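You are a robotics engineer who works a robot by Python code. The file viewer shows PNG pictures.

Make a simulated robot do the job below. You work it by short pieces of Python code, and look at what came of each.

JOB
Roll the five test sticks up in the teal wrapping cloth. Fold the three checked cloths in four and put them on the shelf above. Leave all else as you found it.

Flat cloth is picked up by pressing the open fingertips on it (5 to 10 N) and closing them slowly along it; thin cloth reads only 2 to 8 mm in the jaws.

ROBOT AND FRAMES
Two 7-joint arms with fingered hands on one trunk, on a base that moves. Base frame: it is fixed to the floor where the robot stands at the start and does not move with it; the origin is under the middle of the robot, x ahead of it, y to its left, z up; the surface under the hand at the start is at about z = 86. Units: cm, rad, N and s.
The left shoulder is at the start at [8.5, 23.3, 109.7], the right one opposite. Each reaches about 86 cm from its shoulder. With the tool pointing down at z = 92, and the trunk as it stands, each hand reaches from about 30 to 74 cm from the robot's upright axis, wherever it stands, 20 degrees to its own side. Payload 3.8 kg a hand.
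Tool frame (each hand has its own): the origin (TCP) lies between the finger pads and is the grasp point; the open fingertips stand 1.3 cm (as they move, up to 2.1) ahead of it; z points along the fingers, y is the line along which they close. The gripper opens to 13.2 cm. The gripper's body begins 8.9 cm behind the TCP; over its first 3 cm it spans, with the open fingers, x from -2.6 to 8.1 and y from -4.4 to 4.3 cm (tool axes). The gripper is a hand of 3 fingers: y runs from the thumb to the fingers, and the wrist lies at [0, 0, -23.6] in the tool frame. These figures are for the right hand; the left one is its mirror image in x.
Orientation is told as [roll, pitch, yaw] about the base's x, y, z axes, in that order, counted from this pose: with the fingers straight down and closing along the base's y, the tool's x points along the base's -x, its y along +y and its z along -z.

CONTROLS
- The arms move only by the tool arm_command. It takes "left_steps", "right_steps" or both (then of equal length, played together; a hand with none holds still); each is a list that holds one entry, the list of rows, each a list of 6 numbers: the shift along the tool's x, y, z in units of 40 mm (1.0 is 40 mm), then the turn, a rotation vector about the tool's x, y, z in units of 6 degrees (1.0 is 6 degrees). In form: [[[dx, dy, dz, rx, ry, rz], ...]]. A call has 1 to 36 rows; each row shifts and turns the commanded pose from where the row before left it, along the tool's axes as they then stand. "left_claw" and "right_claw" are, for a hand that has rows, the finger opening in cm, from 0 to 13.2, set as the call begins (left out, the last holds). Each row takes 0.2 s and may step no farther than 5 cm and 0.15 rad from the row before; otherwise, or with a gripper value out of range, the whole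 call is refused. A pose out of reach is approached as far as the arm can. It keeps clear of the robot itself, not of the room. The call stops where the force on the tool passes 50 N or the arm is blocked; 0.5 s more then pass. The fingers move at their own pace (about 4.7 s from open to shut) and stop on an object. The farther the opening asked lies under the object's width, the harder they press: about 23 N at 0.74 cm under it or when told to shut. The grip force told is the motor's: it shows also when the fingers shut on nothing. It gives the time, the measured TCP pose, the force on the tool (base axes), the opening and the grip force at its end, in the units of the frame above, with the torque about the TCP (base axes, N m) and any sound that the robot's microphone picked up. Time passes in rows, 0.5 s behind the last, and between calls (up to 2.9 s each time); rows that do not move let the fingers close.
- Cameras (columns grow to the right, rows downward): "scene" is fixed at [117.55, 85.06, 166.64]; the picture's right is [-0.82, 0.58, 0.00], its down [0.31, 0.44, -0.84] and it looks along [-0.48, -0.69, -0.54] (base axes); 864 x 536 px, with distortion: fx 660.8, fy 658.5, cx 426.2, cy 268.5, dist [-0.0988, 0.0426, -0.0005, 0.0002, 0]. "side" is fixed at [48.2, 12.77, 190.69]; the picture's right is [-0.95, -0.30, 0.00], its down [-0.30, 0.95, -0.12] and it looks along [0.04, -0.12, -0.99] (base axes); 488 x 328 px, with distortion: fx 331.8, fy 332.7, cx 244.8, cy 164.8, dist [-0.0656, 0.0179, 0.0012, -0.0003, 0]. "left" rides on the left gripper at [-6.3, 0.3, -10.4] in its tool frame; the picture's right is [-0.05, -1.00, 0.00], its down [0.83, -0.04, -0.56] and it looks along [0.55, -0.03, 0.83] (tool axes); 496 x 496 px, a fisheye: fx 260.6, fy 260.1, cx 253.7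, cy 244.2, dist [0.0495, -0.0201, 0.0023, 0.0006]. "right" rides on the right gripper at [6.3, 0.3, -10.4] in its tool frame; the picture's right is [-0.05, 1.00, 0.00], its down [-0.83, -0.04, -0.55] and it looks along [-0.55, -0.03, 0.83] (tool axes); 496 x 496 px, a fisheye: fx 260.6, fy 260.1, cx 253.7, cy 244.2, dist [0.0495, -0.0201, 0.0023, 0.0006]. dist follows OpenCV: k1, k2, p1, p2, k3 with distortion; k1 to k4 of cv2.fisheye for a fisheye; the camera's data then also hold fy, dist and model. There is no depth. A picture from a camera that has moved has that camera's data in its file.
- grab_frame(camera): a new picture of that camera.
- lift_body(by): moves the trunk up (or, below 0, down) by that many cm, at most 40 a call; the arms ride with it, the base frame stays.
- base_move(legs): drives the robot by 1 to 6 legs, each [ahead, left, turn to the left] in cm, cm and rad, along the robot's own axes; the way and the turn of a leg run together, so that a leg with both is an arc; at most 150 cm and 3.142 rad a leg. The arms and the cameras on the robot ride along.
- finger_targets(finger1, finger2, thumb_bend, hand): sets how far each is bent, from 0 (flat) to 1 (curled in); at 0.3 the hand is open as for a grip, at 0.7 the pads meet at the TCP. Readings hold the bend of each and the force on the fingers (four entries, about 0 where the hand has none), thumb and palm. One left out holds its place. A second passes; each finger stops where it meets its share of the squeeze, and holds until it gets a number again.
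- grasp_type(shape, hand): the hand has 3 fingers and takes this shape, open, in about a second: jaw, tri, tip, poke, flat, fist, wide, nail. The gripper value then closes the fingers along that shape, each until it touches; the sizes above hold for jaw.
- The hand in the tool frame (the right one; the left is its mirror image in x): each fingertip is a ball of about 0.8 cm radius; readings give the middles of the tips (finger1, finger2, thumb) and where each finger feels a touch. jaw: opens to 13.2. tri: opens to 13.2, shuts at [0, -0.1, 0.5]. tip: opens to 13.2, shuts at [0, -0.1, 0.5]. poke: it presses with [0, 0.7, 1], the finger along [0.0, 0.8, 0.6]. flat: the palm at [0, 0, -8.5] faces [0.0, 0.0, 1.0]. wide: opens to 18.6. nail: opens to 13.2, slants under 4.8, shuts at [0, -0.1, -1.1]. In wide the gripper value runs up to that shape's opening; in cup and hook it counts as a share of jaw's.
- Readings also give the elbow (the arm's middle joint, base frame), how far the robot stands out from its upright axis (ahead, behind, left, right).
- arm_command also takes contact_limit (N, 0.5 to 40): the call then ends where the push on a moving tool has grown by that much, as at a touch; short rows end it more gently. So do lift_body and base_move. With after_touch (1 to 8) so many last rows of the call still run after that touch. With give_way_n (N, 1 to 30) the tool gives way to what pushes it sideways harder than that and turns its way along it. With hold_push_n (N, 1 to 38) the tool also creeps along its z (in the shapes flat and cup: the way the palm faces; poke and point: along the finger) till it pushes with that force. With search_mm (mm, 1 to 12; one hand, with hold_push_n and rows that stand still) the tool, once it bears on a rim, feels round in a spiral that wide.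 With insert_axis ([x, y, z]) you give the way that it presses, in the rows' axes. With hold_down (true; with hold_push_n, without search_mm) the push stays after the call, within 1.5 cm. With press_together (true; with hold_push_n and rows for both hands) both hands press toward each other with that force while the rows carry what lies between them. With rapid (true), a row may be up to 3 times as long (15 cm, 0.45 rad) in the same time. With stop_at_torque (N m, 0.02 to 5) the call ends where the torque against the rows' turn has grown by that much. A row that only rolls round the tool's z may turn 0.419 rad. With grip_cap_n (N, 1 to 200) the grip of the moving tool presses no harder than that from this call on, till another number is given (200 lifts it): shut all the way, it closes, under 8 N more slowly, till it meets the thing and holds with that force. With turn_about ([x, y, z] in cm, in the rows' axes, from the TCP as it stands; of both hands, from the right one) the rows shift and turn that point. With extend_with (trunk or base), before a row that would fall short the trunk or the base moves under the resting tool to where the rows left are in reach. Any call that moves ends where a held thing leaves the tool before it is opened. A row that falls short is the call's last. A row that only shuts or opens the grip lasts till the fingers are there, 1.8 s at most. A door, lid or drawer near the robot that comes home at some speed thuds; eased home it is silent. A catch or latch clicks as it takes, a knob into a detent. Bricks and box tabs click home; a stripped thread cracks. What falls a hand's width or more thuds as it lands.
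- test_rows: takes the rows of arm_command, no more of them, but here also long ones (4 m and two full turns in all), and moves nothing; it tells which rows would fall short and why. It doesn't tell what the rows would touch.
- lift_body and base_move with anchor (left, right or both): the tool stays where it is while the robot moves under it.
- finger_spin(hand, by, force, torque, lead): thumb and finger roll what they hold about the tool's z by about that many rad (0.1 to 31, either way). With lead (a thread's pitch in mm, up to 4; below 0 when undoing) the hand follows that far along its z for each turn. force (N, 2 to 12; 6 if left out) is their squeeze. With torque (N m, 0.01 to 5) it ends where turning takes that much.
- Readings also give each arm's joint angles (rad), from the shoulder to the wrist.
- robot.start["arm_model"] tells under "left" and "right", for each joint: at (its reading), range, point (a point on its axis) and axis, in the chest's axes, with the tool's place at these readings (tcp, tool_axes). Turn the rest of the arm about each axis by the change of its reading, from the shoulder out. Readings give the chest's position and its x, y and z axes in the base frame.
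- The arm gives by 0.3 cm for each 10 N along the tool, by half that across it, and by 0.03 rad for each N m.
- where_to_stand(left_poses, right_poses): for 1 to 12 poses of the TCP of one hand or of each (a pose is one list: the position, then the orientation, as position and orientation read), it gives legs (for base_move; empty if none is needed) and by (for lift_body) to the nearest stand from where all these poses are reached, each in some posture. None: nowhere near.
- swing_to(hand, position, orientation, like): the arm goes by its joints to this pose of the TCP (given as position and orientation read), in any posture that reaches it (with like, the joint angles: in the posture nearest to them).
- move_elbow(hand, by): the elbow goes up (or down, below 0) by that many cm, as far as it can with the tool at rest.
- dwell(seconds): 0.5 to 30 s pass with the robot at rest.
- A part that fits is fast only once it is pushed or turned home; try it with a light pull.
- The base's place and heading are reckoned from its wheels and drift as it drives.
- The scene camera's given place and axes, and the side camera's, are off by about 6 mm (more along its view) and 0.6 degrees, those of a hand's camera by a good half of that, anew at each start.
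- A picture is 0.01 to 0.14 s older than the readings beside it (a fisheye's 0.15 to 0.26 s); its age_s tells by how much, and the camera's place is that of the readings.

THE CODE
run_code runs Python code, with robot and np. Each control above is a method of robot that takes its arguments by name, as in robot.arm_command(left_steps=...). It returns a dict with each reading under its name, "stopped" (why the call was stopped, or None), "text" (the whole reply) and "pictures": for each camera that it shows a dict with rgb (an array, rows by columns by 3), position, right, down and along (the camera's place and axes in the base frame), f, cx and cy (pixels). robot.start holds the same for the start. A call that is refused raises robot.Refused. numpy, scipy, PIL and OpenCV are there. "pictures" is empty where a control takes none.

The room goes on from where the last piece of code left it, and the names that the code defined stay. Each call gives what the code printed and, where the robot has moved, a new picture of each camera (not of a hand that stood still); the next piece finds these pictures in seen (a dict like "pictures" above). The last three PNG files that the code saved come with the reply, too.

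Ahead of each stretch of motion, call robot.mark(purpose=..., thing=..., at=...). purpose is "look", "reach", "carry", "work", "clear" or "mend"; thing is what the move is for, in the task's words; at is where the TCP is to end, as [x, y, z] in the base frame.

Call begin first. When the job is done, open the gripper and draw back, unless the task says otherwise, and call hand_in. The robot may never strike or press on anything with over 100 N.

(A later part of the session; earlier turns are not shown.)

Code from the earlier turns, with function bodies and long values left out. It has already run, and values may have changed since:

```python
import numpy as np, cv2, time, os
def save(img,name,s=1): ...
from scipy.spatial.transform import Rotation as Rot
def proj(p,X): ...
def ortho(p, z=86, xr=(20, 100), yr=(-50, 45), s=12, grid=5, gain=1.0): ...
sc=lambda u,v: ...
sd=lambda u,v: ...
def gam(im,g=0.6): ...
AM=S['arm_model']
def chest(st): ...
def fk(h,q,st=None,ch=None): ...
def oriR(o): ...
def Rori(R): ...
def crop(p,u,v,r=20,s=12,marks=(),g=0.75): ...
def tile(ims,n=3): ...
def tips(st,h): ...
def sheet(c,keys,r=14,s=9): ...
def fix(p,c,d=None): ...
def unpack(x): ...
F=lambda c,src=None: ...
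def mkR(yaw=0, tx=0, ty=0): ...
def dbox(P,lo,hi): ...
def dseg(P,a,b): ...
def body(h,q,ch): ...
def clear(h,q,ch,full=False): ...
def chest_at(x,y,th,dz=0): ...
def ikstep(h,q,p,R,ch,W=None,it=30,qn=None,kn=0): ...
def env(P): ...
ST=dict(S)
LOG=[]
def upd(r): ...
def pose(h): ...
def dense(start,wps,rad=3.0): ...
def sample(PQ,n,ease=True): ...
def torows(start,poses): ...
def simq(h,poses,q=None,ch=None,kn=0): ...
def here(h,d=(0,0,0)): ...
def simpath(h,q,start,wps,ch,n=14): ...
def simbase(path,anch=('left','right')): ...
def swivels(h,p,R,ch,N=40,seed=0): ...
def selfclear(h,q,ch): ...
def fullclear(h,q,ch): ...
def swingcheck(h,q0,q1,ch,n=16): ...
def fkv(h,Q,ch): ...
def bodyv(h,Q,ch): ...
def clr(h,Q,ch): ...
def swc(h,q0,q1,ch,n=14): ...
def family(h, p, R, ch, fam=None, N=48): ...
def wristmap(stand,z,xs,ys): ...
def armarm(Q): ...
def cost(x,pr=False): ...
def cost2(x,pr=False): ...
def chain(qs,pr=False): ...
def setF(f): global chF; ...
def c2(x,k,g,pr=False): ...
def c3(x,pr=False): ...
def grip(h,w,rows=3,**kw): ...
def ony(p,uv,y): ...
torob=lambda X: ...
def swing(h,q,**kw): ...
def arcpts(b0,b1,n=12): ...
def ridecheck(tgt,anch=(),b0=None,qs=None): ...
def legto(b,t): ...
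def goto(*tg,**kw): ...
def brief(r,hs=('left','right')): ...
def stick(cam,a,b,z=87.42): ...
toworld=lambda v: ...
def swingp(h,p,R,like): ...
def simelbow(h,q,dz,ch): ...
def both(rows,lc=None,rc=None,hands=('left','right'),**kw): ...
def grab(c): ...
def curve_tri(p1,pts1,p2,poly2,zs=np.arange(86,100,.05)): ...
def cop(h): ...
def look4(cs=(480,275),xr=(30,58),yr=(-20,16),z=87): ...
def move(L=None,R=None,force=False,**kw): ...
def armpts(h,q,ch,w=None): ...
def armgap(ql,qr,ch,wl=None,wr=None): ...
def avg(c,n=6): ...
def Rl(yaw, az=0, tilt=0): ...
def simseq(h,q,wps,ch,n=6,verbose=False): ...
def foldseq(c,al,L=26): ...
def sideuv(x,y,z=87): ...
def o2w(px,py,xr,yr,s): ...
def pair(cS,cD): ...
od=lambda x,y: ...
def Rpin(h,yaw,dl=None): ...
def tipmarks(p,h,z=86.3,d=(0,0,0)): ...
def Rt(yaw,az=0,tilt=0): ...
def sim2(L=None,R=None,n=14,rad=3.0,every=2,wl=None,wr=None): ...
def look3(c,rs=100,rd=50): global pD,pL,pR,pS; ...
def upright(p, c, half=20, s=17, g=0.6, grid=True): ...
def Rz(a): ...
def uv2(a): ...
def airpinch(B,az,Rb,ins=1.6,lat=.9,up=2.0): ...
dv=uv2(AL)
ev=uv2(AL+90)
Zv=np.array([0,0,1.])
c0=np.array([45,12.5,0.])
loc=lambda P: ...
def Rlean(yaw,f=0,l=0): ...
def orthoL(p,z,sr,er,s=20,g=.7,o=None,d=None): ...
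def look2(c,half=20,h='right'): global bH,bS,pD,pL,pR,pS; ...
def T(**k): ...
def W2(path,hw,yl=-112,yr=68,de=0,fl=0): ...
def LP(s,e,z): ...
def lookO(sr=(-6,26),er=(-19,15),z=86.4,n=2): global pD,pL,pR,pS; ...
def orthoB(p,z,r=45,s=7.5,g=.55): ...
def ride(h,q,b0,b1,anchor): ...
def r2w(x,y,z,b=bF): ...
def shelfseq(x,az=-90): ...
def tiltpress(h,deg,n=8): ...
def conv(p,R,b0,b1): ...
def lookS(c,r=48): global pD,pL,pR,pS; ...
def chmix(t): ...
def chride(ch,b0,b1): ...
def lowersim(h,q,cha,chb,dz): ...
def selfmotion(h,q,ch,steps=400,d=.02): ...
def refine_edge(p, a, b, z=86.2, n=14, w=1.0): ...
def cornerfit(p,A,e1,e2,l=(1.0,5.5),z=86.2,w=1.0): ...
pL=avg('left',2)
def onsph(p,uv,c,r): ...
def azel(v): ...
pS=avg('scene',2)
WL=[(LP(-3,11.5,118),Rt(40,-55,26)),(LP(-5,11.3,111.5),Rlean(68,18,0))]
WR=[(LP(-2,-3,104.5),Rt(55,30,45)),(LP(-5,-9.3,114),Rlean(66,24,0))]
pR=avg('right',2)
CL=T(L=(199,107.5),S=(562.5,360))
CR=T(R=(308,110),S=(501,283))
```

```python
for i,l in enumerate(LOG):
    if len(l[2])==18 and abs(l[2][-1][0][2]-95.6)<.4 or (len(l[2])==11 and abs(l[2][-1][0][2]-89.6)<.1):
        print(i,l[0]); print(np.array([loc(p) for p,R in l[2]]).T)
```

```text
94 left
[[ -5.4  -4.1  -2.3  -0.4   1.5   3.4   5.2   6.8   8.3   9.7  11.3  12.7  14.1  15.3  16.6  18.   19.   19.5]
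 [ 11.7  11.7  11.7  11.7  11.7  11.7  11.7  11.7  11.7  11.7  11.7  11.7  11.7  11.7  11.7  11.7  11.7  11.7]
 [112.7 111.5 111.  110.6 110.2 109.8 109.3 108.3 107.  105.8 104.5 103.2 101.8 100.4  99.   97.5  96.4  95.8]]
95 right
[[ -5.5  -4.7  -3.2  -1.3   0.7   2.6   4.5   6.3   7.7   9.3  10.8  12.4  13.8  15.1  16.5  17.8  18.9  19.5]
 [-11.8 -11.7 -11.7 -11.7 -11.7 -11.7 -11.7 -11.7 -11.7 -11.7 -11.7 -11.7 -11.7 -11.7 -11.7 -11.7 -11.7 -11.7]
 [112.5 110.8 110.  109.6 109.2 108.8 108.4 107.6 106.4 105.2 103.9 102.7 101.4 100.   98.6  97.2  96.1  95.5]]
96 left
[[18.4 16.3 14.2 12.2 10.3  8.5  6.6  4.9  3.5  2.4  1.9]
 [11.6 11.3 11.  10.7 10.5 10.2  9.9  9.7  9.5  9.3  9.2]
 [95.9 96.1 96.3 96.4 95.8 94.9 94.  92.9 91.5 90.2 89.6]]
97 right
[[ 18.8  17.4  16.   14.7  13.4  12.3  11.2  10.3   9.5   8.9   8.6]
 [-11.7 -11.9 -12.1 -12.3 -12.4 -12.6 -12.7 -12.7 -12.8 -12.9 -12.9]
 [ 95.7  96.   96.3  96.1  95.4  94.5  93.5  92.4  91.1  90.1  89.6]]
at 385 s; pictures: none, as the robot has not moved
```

```python
eL,eR=12.0,-10.2
base=[(-3.5,111.2,-3.9,0),(6,109.3,-3.9,0),(13,103.3,-3.6,-1.0),(19.5,96.0,-3.1,-1.8)]
WR=[(LP(s,eR,z),Rlean(66,f,0)) for (s,z,_,_),f in zip(base,(22,23,25,28))]
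WL=[(LP(s+ds,eL,z+dz),Rlean(68,f,0)) for (s,z,dz,ds),f in zip(base,(16,14,12,10))]
Q=sim2(L=WL,R=WR,n=18,wl=0,wr=0)
a=sample(dense(pose('left'),WL,3),18); b=sample(dense(pose('right'),WR,3),18); print(np.round([np.linalg.norm(x[0]-y[0]) for x,y in zip(a,b)],1)); print(np.array([loc(x[0])-loc(y[0]) for x,y in zip(a,b)]).T)
```

```text
l [ 46.  25. 109.] q[ 2.44  1.24 -1.28  2.01 -1.26  1.74  1.53] e0.0 (11.9, 'beak', 'upper') self19 | r [ 38.   5. 112.] q[ 2.32  0.99 -1.07  1.8  -1.45  1.76  1.2 ] e0.0 (9.4, 'shelf', 'fore') self17 |  (12.8, 'hand', 'hand')
l [ 48.  24. 107.] q[ 2.38  1.24 -1.31  1.96 -1.31  1.7   1.46] e0.0 (11.1, 'beak', 'upper') self19 | r [ 41.   3. 111.] q[ 2.29  0.95 -1.1   1.71 -1.5   1.73  1.13] e0.0 (7.8, 'shelf', 'fore') self17 |  (13.4, 'hand', 'hand')
l [ 52.  23. 106.] q[ 2.35  1.21 -1.33  1.84 -1.36  1.69  1.36] e0.0 (10.6, 'beak', 'upper') self19 | r [ 45.   2. 110.] q[ 2.28  0.9  -1.13  1.57 -1.56  1.69  1.04] e0.0 (6.6, 'shelf', 'fore') self16 |  (13.4, 'hand', 'hand')
l [ 55.  21. 105.] q[ 2.31  1.18 -1.36  1.72 -1.39  1.66  1.26] e0.0 (10.1, 'beak', 'upper') self19 | r [ 48.   0. 108.] q[ 2.26  0.85 -1.15  1.46 -1.61  1.64  0.96] e0.0 (5.7, 'shelf', 'fore') self16 |  (13.4, 'hand', 'hand')
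l [ 58.  20. 103.] q[ 2.26  1.14 -1.38  1.62 -1.43  1.63  1.18] e0.0 (9.5, 'beak', 'upper') self18 | r [ 50.  -1. 106.] q[ 2.22  0.8  -1.18  1.38 -1.67  1.58  0.91] e0.0 (4.9, 'shelf', 'fore') self15 |  (13.3, 'hand', 'hand')
l [ 60.  19. 100.] q[ 2.21  1.1  -1.4   1.53 -1.46  1.58  1.11] e0.0 (8.7, 'beak', 'upper') self18 | r [ 53.  -2. 103.] q[ 2.18  0.75 -1.21  1.29 -1.71  1.51  0.87] e0.0 (4.6, 'shelf', 'fore') self15 |  (13.3, 'hand', 'hand')
l [62. 18. 97.] q[ 2.16  1.05 -1.42  1.42 -1.48  1.54  1.04] e0.0 (8.0, 'beak', 'upper') self18 | r [ 55.  -3. 101.] q[ 2.15  0.7  -1.23  1.21 -1.76  1.44  0.83] e0.0 (4.8, 'shelf', 'fore') self15 |  (13.3, 'hand', 'hand')
l [65. 18. 95.] q[ 2.12  1.   -1.44  1.3  -1.5   1.5   0.97] e0.0 (7.2, 'beak', 'upper') self17 | r [58. -4. 98.] q[ 2.11  0.65 -1.25  1.11 -1.8   1.36  0.78] e0.0 (5.7, 'shelf', 'fore') self14 |  (13.3, 'hand', 'hand')
l [66. 17. 93.] q[ 2.09  0.96 -1.45  1.22 -1.5   1.48  0.92] e0.0 (6.7, 'beak', 'upper') self17 | r [59. -4. 96.] q[ 2.09  0.61 -1.26  1.04 -1.81  1.31  0.75] e0.0 (6.5, 'shelf', 'upper') self14 |  (13.3, 'hand', 'hand')
[21.2 21.9 22.3 22.5 22.5 22.5 22.5 22.5 22.4 22.4 22.5 22.5 22.5 22.5 22.5 22.5 22.5 22.5]
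[[-0.2 -0.7 -1.  -1.2 -1.3 -1.4 -1.4 -1.3 -1.2 -1.3 -1.4 -1.5 -1.5 -1.5 -1.6 -1.8 -1.8 -1.8]
 [21.  21.6 22.  22.2 22.2 22.2 22.2 22.2 22.2 22.2 22.2 22.2 22.2 22.2 22.2 22.2 22.2 22.2]
 [-2.5 -2.9 -3.3 -3.6 -3.7 -3.6 -3.5 -3.2 -3.1 -3.  -3.  -3.1 -3.1 -3.1 -3.1 -3.  -3.1 -3.1]]
at 385 s; pictures: none, as the robot has not moved
```

```python
def movep(PSL=None,PSR=None,hold=0,dry=False,minclear=1.0,**kw):
    a={}; PS={h:v for h,v in(('left',PSL),('right',PSR)) if v is not None}
    for h,v in PS.items():
        sm=simq(h,v); c=min(s[2] for s in sm); e=max(s[1] for s in sm); lo,hi=np.array(AM[h]['range']).T
        mg=min(np.minimum(s[0]-lo,hi-s[0]).min() for s in sm); print('sim',h,c,round(e,2),'margin',round(mg,2),sm[-1][0].round(2))
        if not dry: assert c[0]>minclear and e<.5
        a[h+'_steps']=[torows(pose(h),v)+[[0.]*6]*hold]
    if dry: return
    q0={h:list(ST[h+'_joint angles']) for h in PS}; ch0=chest(ST); r=upd(robot.arm_command(**a,**kw))
    for h in PS: LOG.append((h,q0[h],PS[h],list(ST[h+'_joint angles']),ch0,chest(ST)))
    brief(r,tuple(PS)); return r
def slerpR(Ra,Rb,t): return Ra@Rot.from_rotvec(t*Rot.from_matrix(Ra.T@Rb).as_rotvec()).as_matrix()
n=18; PSR=sample(dense(pose('right'),WR,3),n); pl,RL=pose('left'); off0=pl-pose('right')[0]
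PSL=[]
for i,(p,R) in enumerate(PSR):
    s=(p-c0)@dv; off=np.interp(s,[6,13,19.5],[0,-1,-1.8])*dv+(eL-eR)*ev+np.interp(s,[6,13,19.5],[-3.9,-3.6,-3.1])*Zv
    t=min(1,(i+1)/2.5); PSL.append((p+off0*(1-t)+off*t,slerpR(RL,Rlean(68,10,0),(i+1)/n)))
print(np.array([loc(p) for p,R in PSL]).T); print(np.array([loc(p) for p,R in PSR]).T)
robot.mark(purpose='work',thing='purple checked cloth',at=[float(v) for v in PSL[-1][0].round(1)])
movep(PSL,PSR,hold=1)
lookO(sr=(-10,24),er=(-17,19))
```

```text
[[ -4.5  -3.4  -1.9  -0.2   1.7   3.6   5.4   6.9   8.1   9.4  10.6  11.8  13.   14.1  15.3  16.4  17.2  17.7]
 [ 11.6  11.9  12.1  12.   12.   12.   12.   12.   12.   12.   12.   12.   12.   12.   12.   12.   12.   12. ]
 [110.1 108.3 107.1 106.6 106.3 105.9 105.3 104.4 103.4 102.2 101.   99.8  98.5  97.2  95.8  94.5  93.5  92.9]]
[[ -4.5  -3.3  -1.9  -0.2   1.7   3.6   5.4   7.    8.5  10.   11.4  12.8  14.1  15.4  16.7  18.   19.   19.5]
 [ -9.6  -9.9 -10.1 -10.2 -10.2 -10.2 -10.2 -10.2 -10.2 -10.2 -10.2 -10.2 -10.2 -10.2 -10.2 -10.2 -10.2 -10.2]
 [113.1 111.9 111.  110.5 110.2 109.8 109.2 108.3 107.2 105.9 104.6 103.4 102.  100.6  99.1  97.7  96.6  96. ]]
sim left (6.6, 'beak', 'upper') 0.0 margin 0.25 [ 2.09  0.96 -1.45  1.22 -1.5   1.48  0.92]
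sim right (4.6, 'shelf', 'fore') 0.0 margin 0.23 [ 2.09  0.61 -1.26  1.04 -1.81  1.31  0.75]
t 388.8 stopped: None
  left [65.93 17.09 92.81] [-10.1  -0.2  68.3] F [-0.6, -1.1, 0.1] w 0.0 gf 23.5 elb [ 51.  46. 115.] q [ 2.09  0.96 -1.46  1.23 -1.5   1.47  0.93] (6.7, 'beak', 'upper')
  right [59.32 -4.13 96.08] [-28.   -0.8  66.5] F [-0.1, 0.4, 0.5] w 0.0 gf 22.7 elb [ 20.  -6. 113.] q [ 2.09  0.6  -1.25  1.03 -1.82  1.32  0.74] (6.6, 'shelf', 'upper')
at 389 s; pictures: scene, right, left, side, a.png
```

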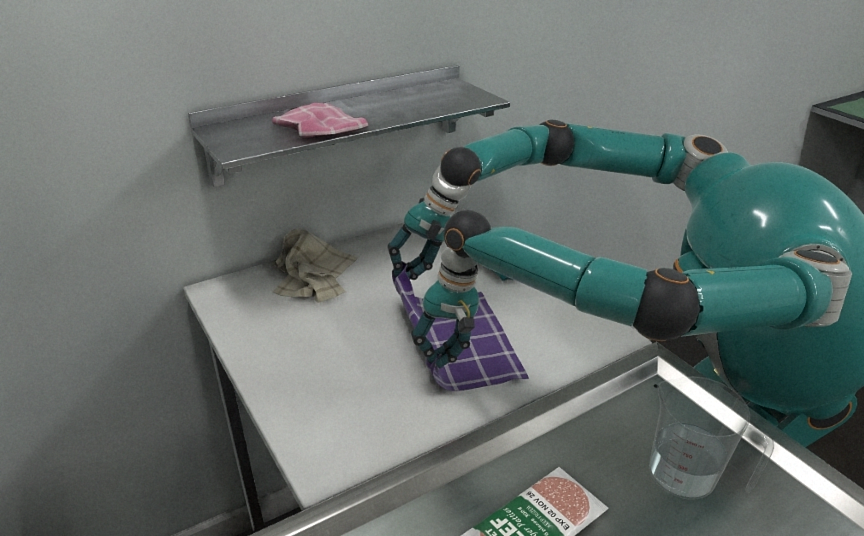

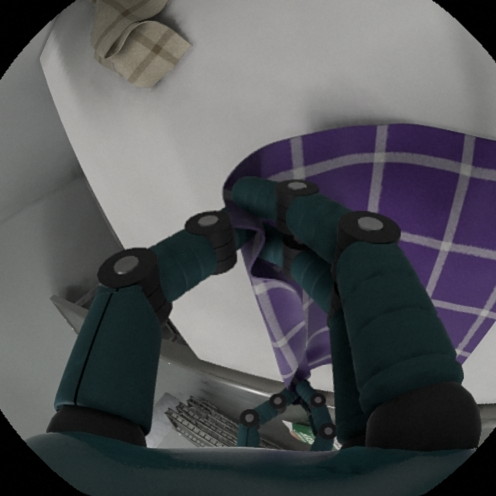

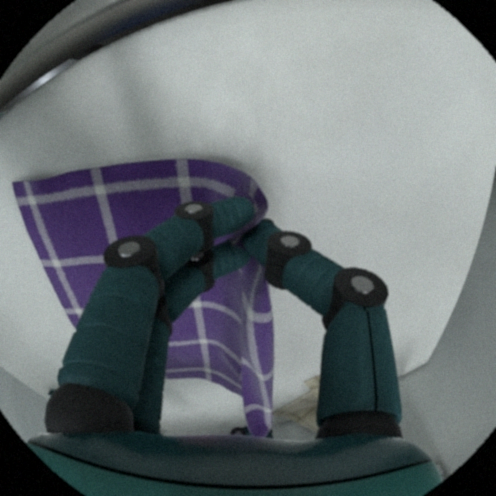

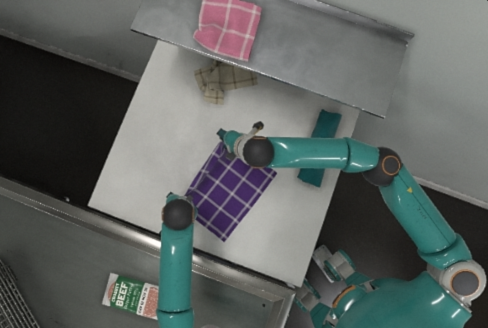

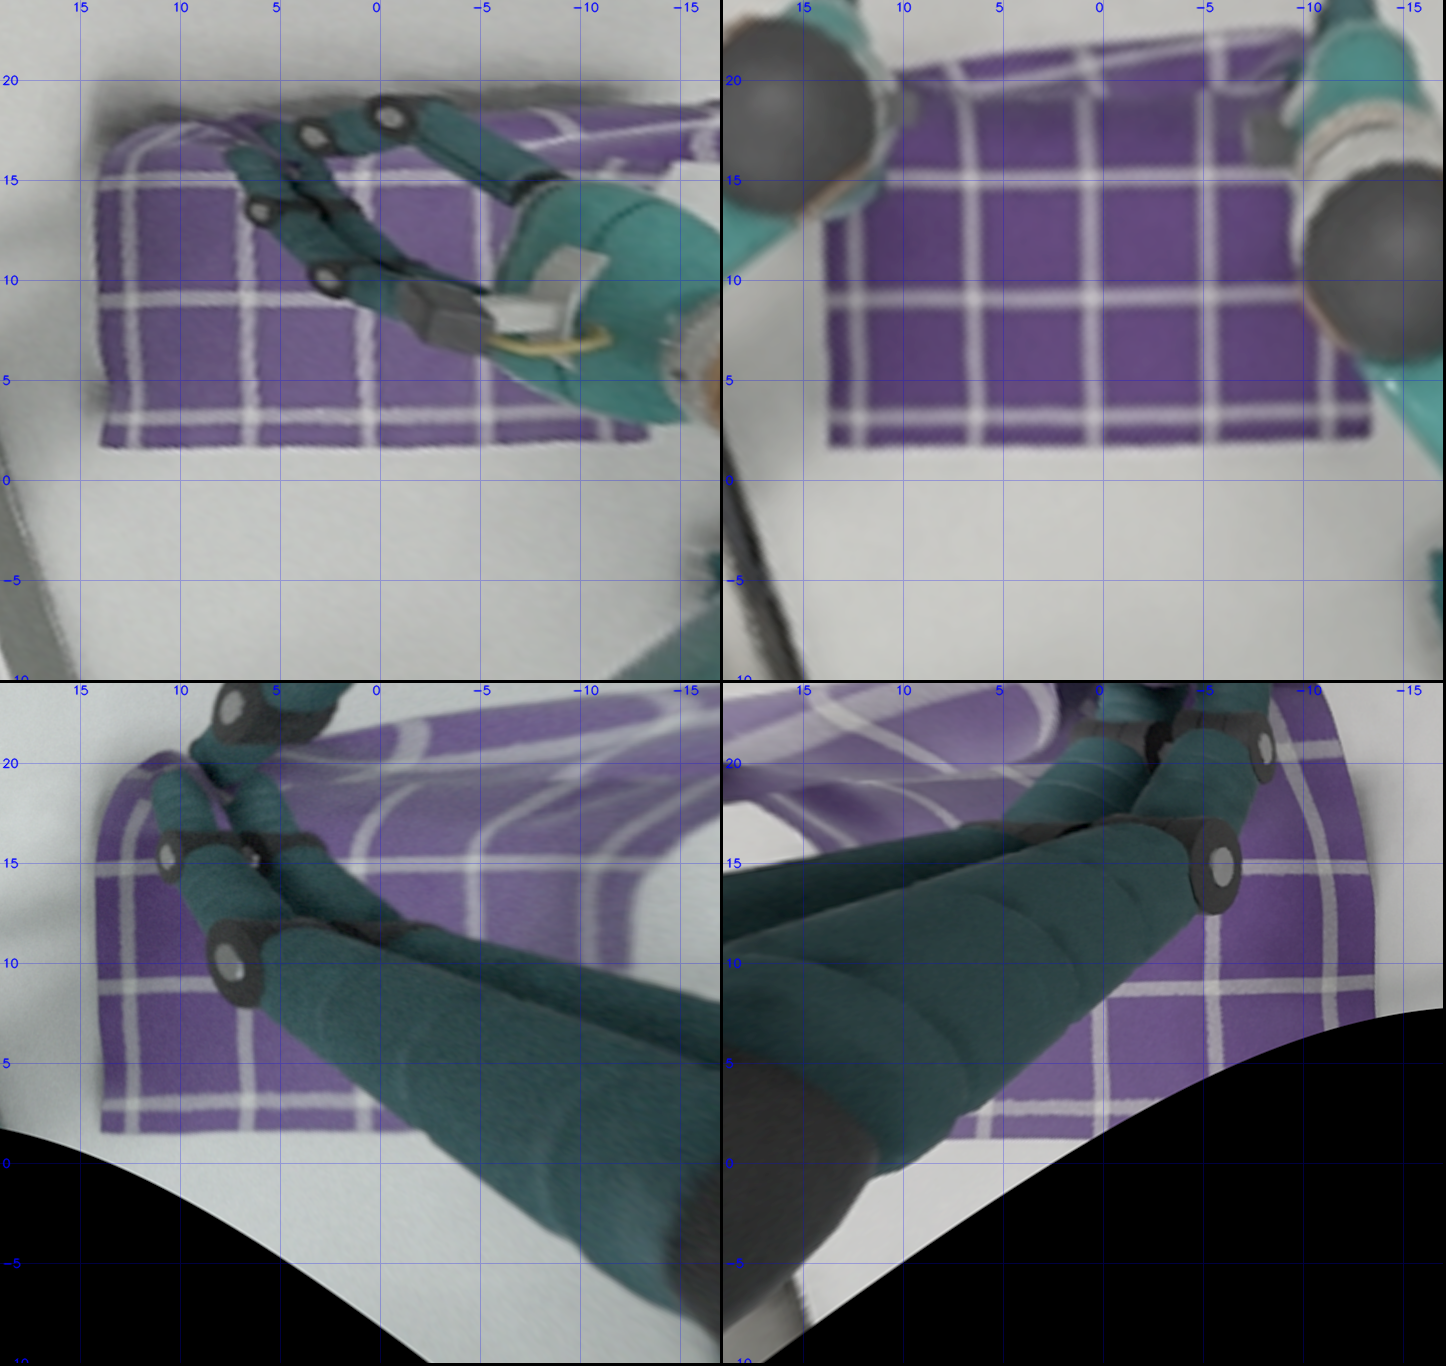

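```python
pL=avg('left',5); pR=avg('right',5); pS=avg('scene',6)
pl=pose('left')[0]; pr=pose('right')[0]
save(tile([crop(pL,235,240,r=56,s=6,g=.5),crop(pR,*proj(pR,pl[None])[0],r=33,s=10,g=.55),crop(pS,*proj(pS,pl[None])[0],r=33,s=10,g=.55),crop(pR,255,250,r=68,s=5,g=.5)],2),'a.png')
```

```text
at 389 s; pictures: a.png
```

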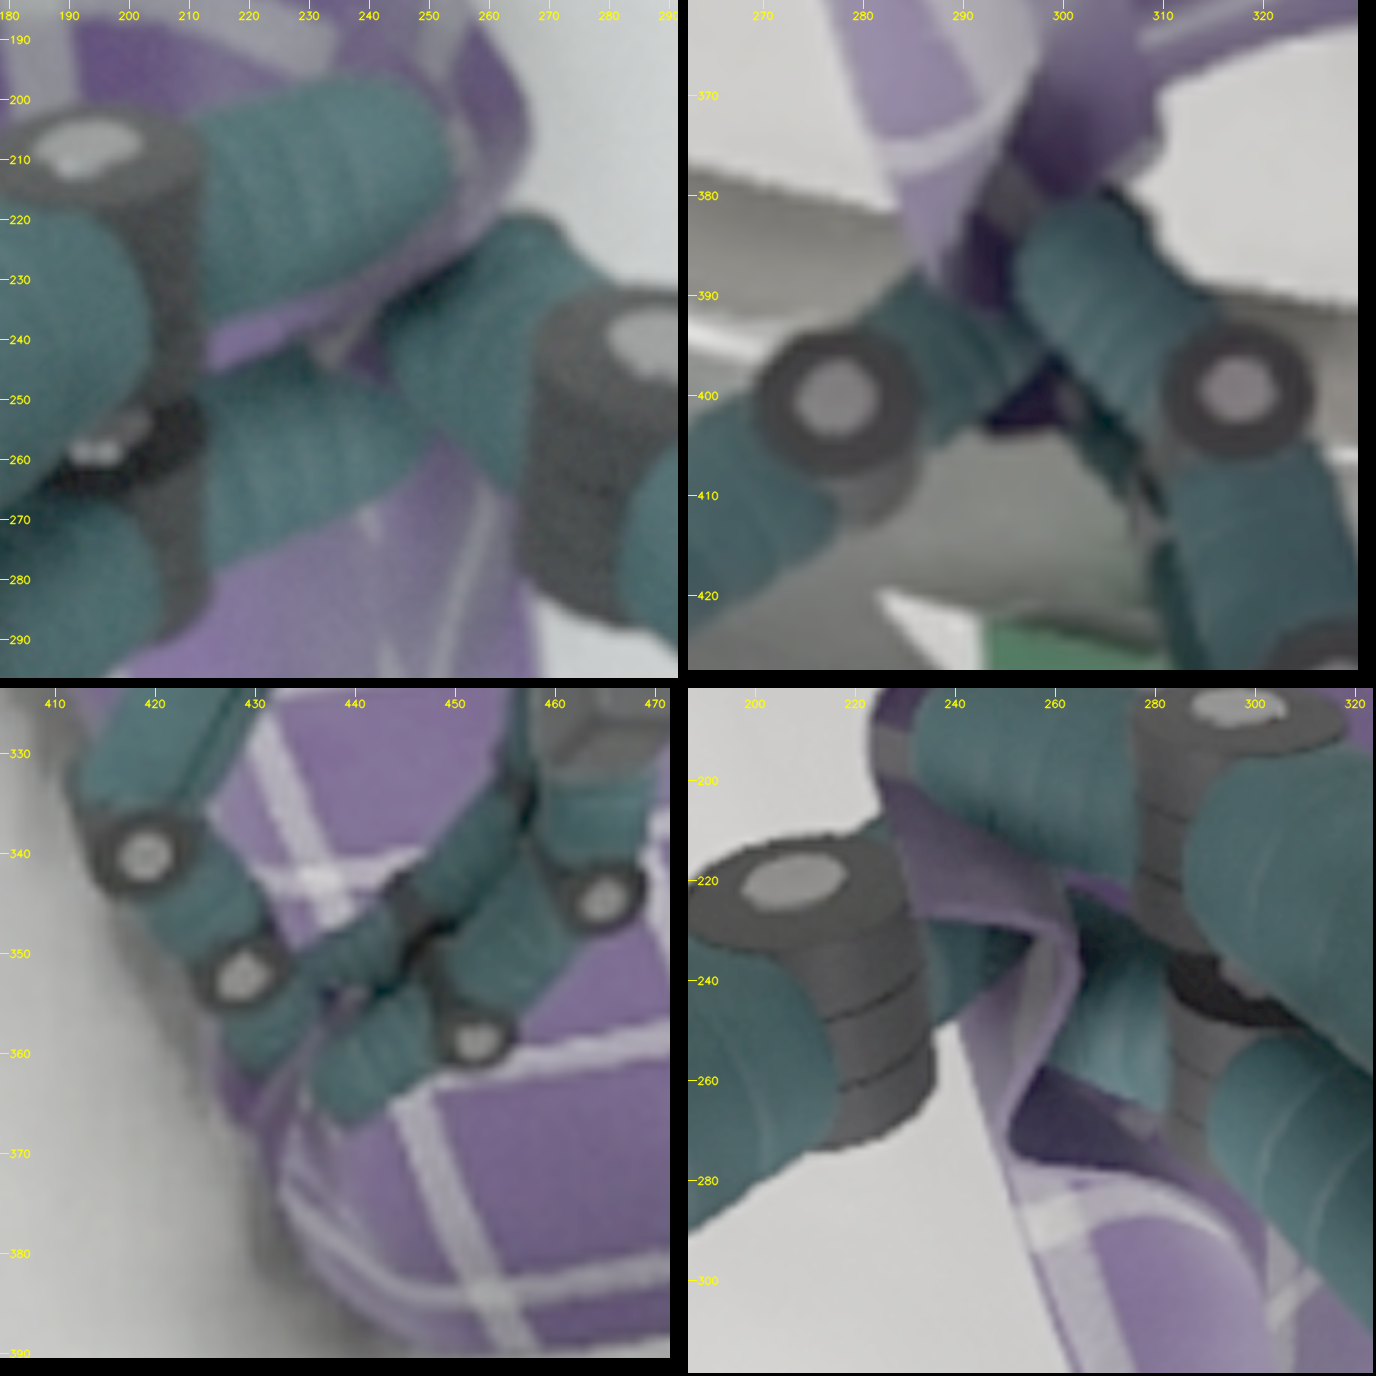

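```python
WR=[(LP(14,-10.7,96.5),Rlean(67,32,0)),(LP(9,-11.0,93.7),Rlean(68,40,0)),(LP(4.0,-11.1,89.5),Rlean(68,43,0))]
n=12; PSR=sample(dense(pose('right'),WR,3),n); pl,RL=pose('left'); PSL=[]
for i,(p,R) in enumerate(PSR):
    s=(p-c0)@dv; k=[4,9,14,19.5]
    PSL.append((LP(np.interp(s,k,[6.6,10.3,14,17.7]),np.interp(s,k,[11.7,11.7,11.8,12]),p[2]+np.interp(s,k,[-1.15,-2.3,-3.0,-3.25])),slerpR(RL,Rpin('left',68,.8),(i+1)/n)))
print(np.round([np.linalg.norm(a[0]-b[0]) for a,b in zip(PSL,PSR)],1))
robot.mark(purpose='work',thing='purple checked cloth',at=[float(v) for v in PSL[-1][0].round(1)])
movep(PSL,PSR,hold=1)
lookO(sr=(-6,22),er=(-17,19))
```

```text
[22.4 22.5 22.6 22.7 22.7 22.8 22.8 22.9 22.9 22.9 23.  23. ]
sim left (5.7, 'beak', 'upper') 0.0 margin 0.49 [ 2.02  1.07 -1.45  1.59 -1.39  1.49  1.15]
sim right (4.7, 'shelf', 'fore') 0.0 margin 0.41 [ 1.87  0.99 -1.34  2.1  -2.33  1.33  1.46]
t 391.8 stopped: None
  left [55.45 20.87 88.39] [ 1.   0.3 67.9] F [-0.2, -1.3, 0.3] w 0.0 gf 22.9 elb [ 52.  50. 114.] q [ 2.01  1.07 -1.44  1.59 -1.39  1.49  1.15] (5.6, 'beak', 'upper')
  right [44.51  0.83 89.44] [-42.8  -0.2  67.8] F [0.4, 0.7, 0.8] w 0.0 gf 23.3 elb [ 10. -15. 110.] q [ 1.87  0.99 -1.35  2.1  -2.33  1.33  1.46] (7.8, 'table', 'hand')
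at 392 s; pictures: scene, right, left, side, a.png
```

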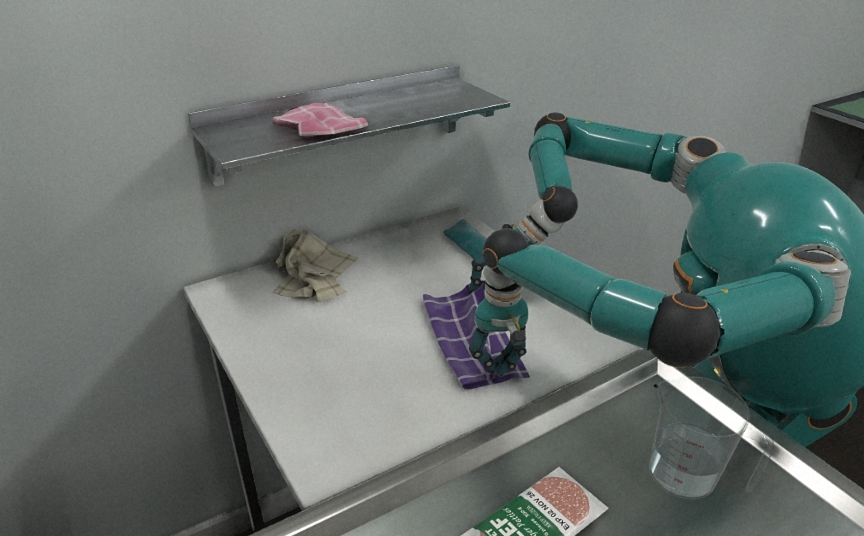

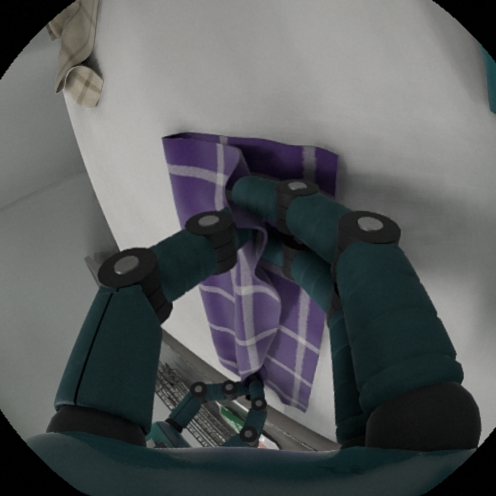

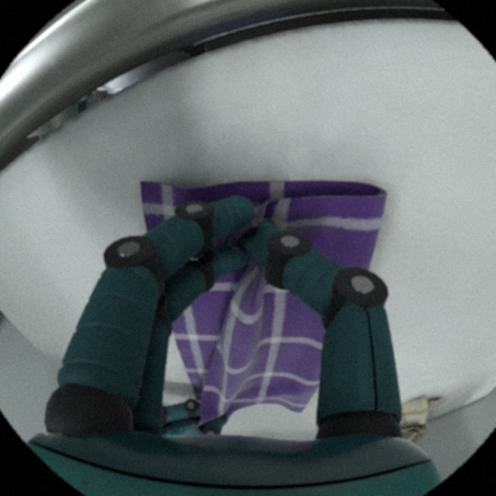

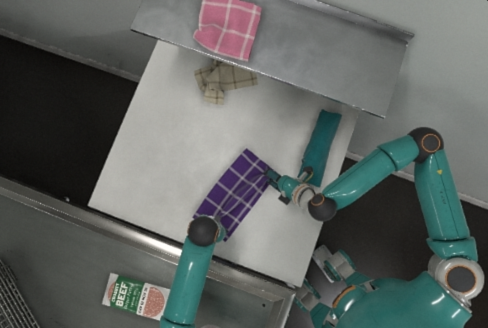

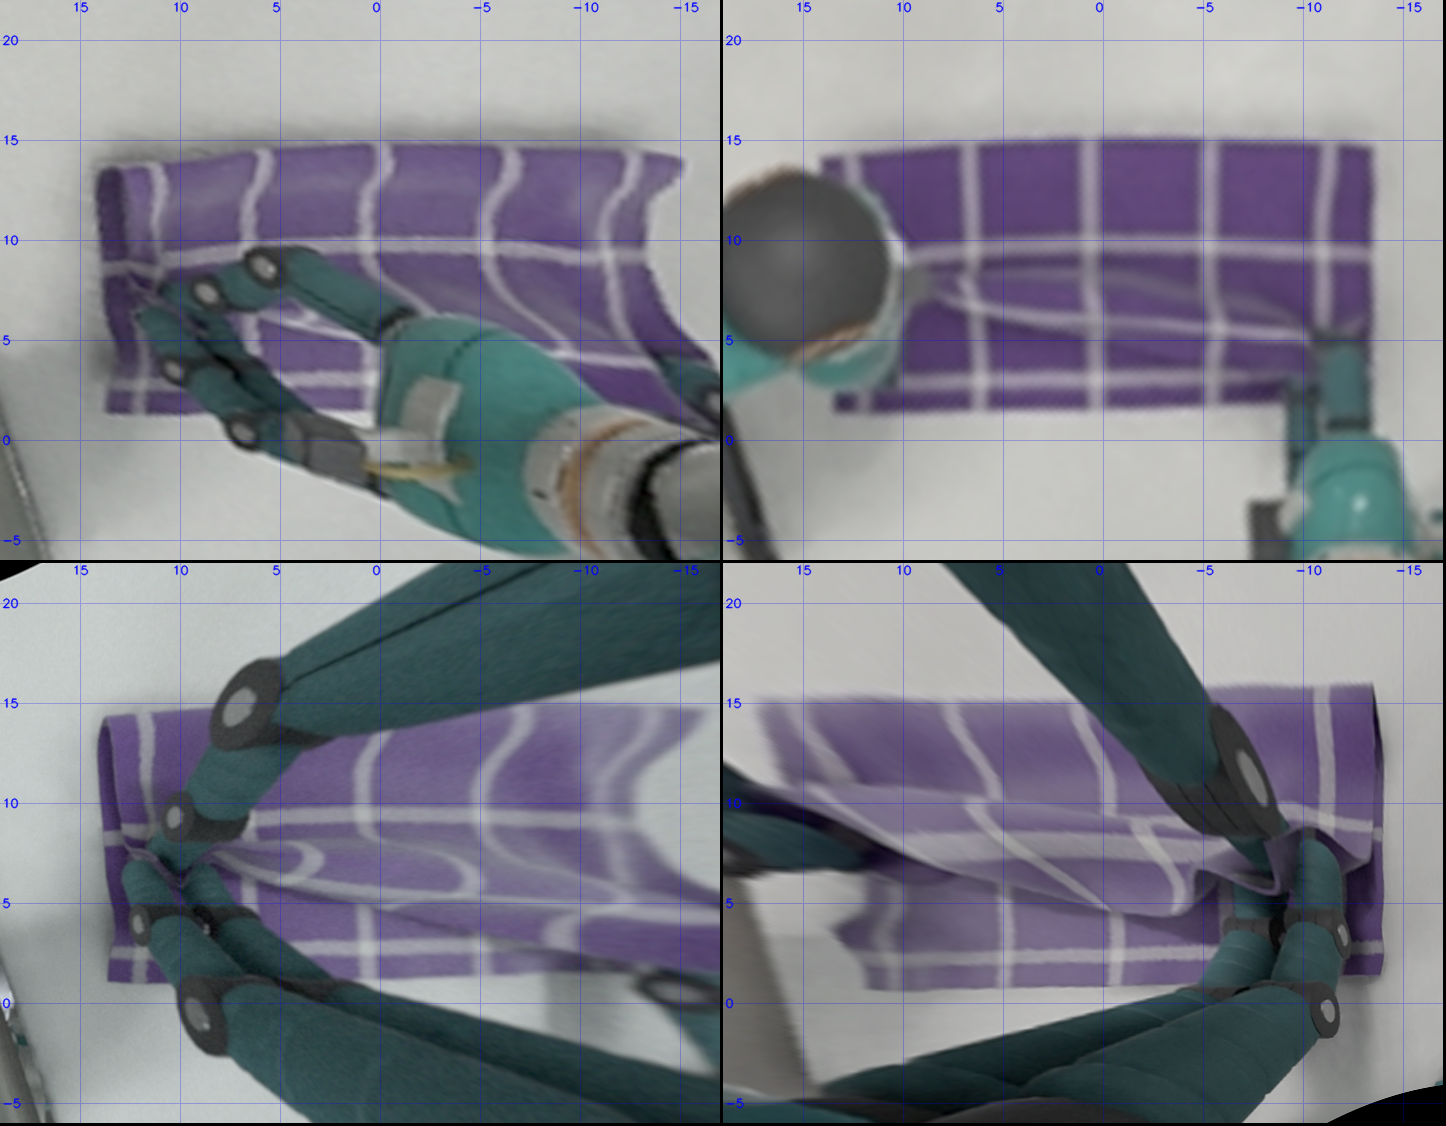

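```python
pl,RL=pose('left')
robot.mark(purpose='clear',thing='purple checked cloth',at=[float(v) for v in LP(4.7,11.7,87.9).round(1)])
PSL=[(pl-.5*Zv-.1*dv,RL)]+[(pl-.5*Zv-(.1+1.9*(i+1)/7)*dv,RL) for i in range(7)]
movep(PSL,None,hold=1,left_claw=4.0,hold_push_n=2.5)
grip('right',2.4,rows=4)
lookO(sr=(-6,22),er=(-17,19))
```

```text
sim left (5.5, 'beak', 'upper') 0.0 margin 0.52 [ 2.01  1.1  -1.44  1.68 -1.4   1.47  1.21]
t 394.0 stopped: None
  left [53.6  21.6  87.46] [ 1.   0.2 67.9] F [-0.1, -0.8, 0.6] w 4.05 gf 0.0 elb [ 52.  51. 114.] q [ 2.    1.1  -1.44  1.69 -1.4   1.47  1.22] (5.5, 'beak', 'upper')
t 395.5 stopped: None
  right [44.51  0.82 89.45] [-42.8  -0.2  67.8] F [-0.1, -0.2, 0.8] w 2.48 gf 0.0 elb [ 10. -15. 110.] q [ 1.87  0.99 -1.35  2.1  -2.33  1.33  1.46] (7.8, 'table', 'hand')
at 396 s; pictures: scene, right, left, side, a.png
```

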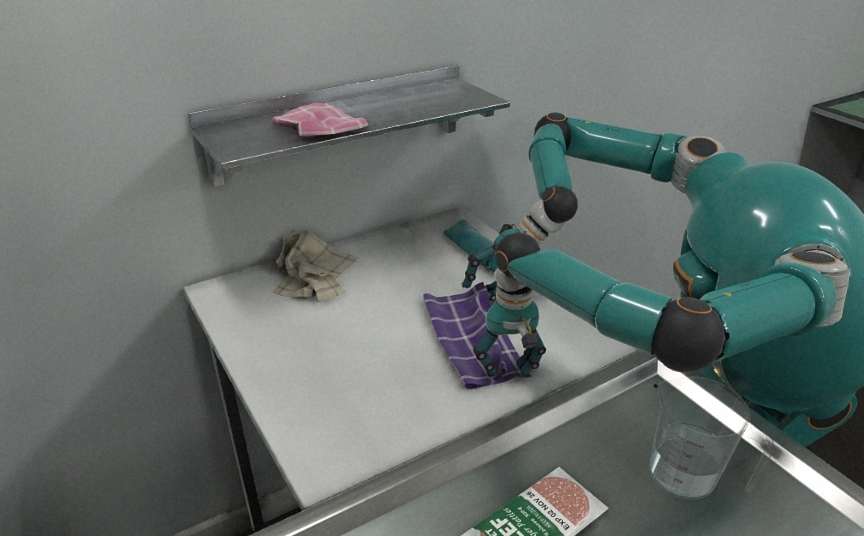

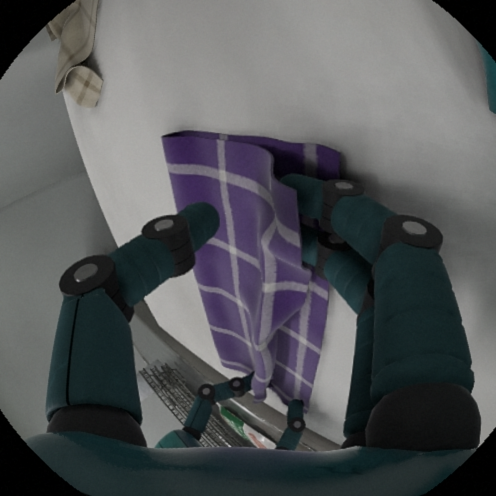

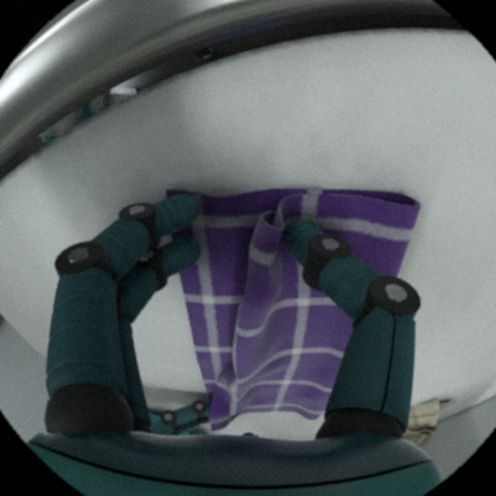

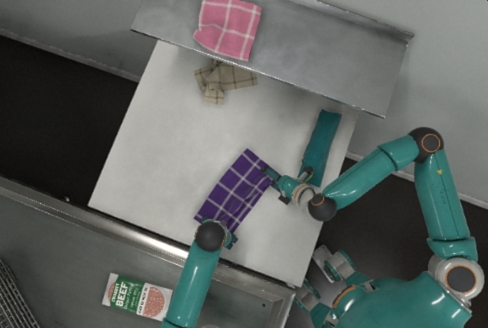

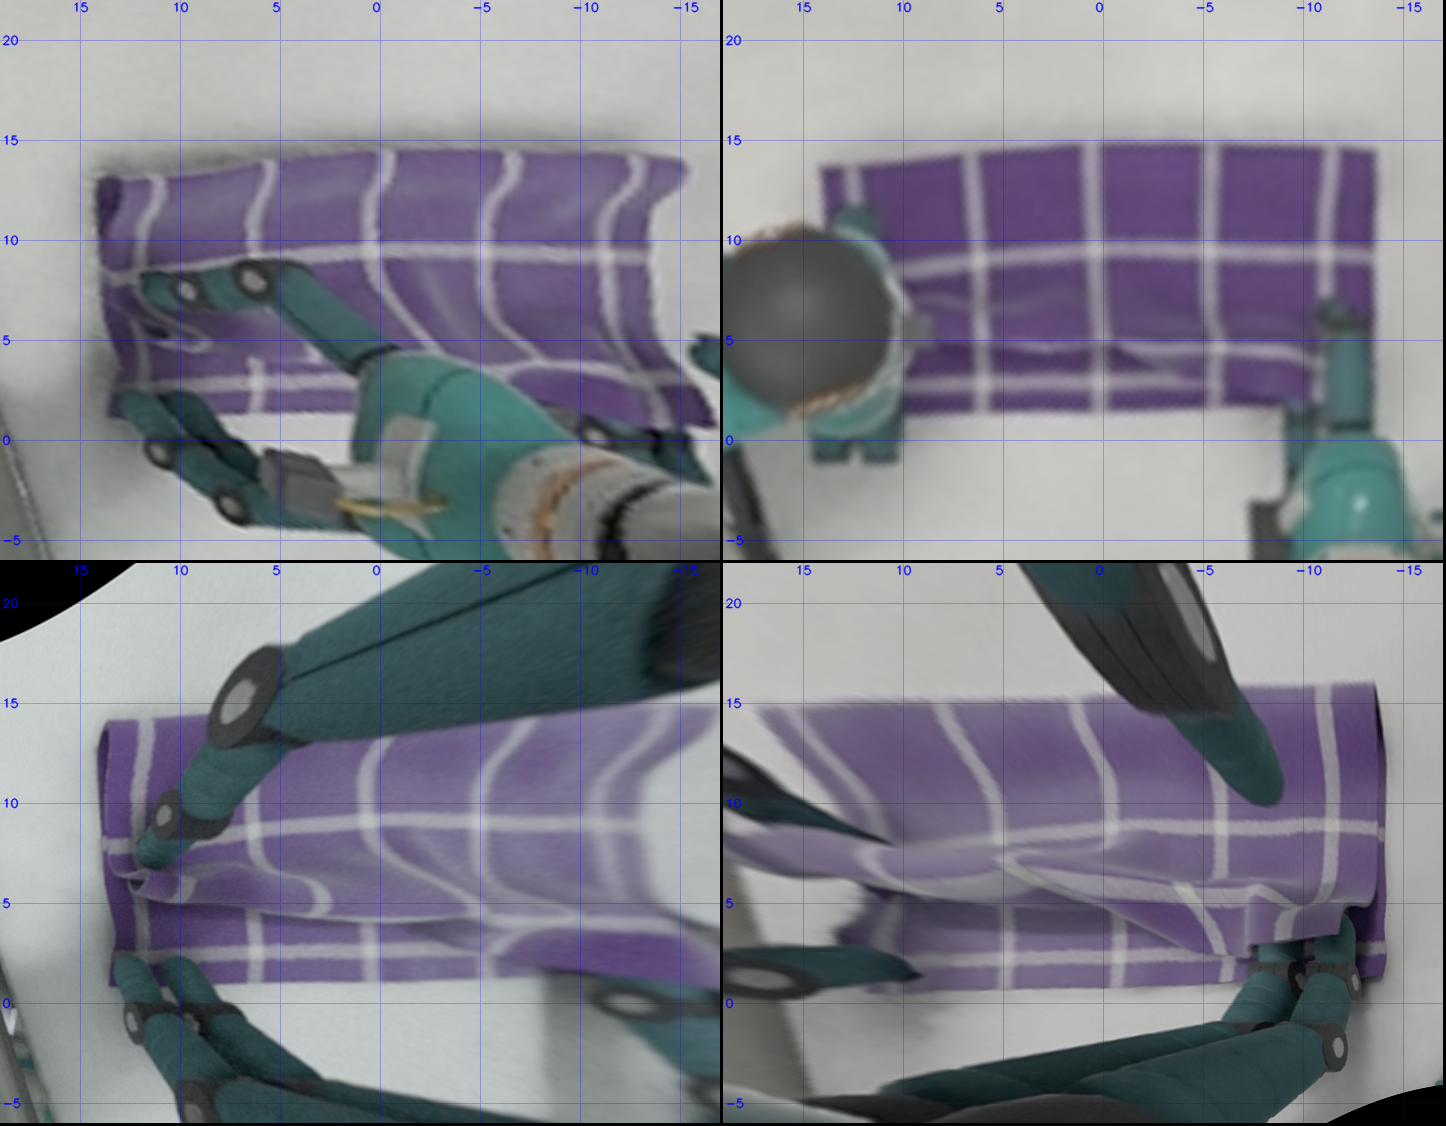

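```python
pL=avg('left',6); pR=avg('right',6); pS=avg('scene',8)
pl=pose('left')[0]
save(tile([crop(pL,275,235,r=56,s=6,g=.5),crop(pR,272,375,r=42,s=8,g=.55),crop(pS,500,362,r=33,s=10,g=.5),crop(pR,270,260,r=113,s=3,g=.5)],2),'a.png')
```

```text
at 396 s; pictures: a.png
```

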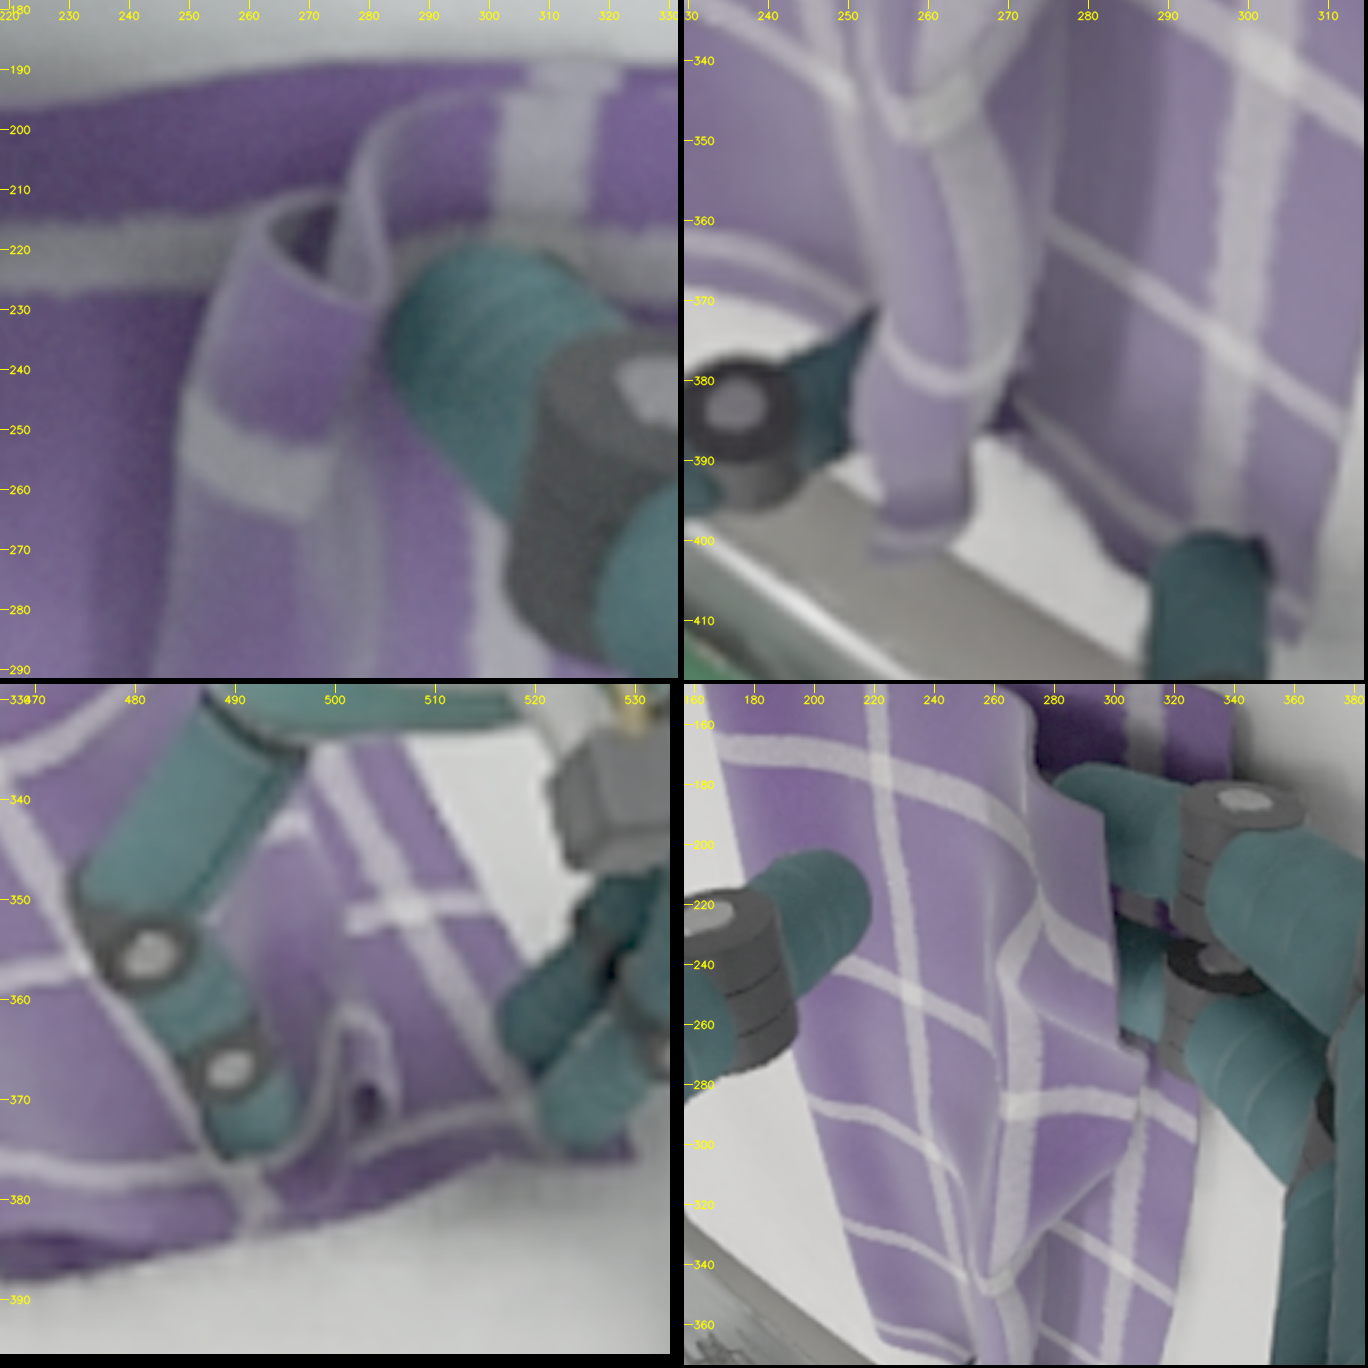

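```python
for k,v in {'apex':dict(L=(279,230),S=(502.5,361.5)),'bulge':dict(L=(262,217),S=(505.8,369)),'end':dict(L=(275,210.5),S=(502,373)),'base':dict(L=(282,199),S=(499.5,378)),'line4':dict(L=(310,193),S=(492,381.5)),'low corner':dict(L=(166,189.5),S=(530,376))}.items():
    X,res=T(**v); print(k,loc(X),res)
print(T(L=(279,230),R=(257,402)),loc(T(L=(279,230),R=(257,402))[0]))
print([loc(t) for t in tips(ST,'left')],[loc(t) for t in tips(ST,'right')])
```

```text
apex [ 6.2 13.3 90.2] [0.43, 0.43]
bulge [ 5.6 13.1 88.4] [0.18, 0.18]
end [ 6.2 13.  87.5] [0.18, 0.18]
base [ 6.6 13.2 86.5] [0.2, 0.2]
line4 [ 8.  13.4 86.2] [0.22, 0.22]
low corner [ 1.  13.5 86.4] [0.17, 0.17]
(array([55.33, 22.13, 88.46]), [0.24, 0.24]) [ 6.  12.8 88.5]
[array([ 1.7, 12.9, 87.1]), array([ 1.7, 10.4, 87. ]), array([ 7.5, 11.7, 87. ])] [array([  2.8, -12.2,  87.7]), array([ 2.7, -9.8, 87.8]), array([  5.7, -11. ,  90.6])]
at 396 s; pictures: none, as the robot has not moved
```

```python
pl,RL=pose('left')
robot.mark(purpose='mend',thing='purple checked cloth',at=[float(v) for v in LP(10.2,11.2,87.8).round(1)])
# TCP path: fingers' ball centre is at s_TCP-(w/2+0.85), z_TCP-0.5
W=[(LP(5.4,11.4,89.2),RL),(LP(8.6,11.2,89.35),RL),(LP(10.0,11.2,88.8),RL),(LP(10.2,11.2,87.9),RL)]
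move(L=W,n=9,rad=.6,lc=1.9,ease=False,hold=1)
pL=avg('left',4); pR=avg('right',4); pS=avg('scene',5)
save(tile([crop(pL,245,235,r=68,s=5,g=.5),crop(pR,262,365,r=56,s=6,g=.55),crop(pS,490,362,r=42,s=8,g=.5),orthoL(pL,86.4,(-2,18),(-2,18),33)],2),'a.png')
```

```text
t 397.7 stopped: None
  left [58.63 19.07 87.87] [ 1.   0.2 67.9] F [-0.1, -0.1, 0.3] w 1.94 gf 0.0 elb [ 52.  48. 113.] q [ 2.    1.   -1.43  1.4  -1.4   1.51  1.04] (5.1, 'beak', 'upper')
at 398 s; pictures: scene, left, side, a.png
```

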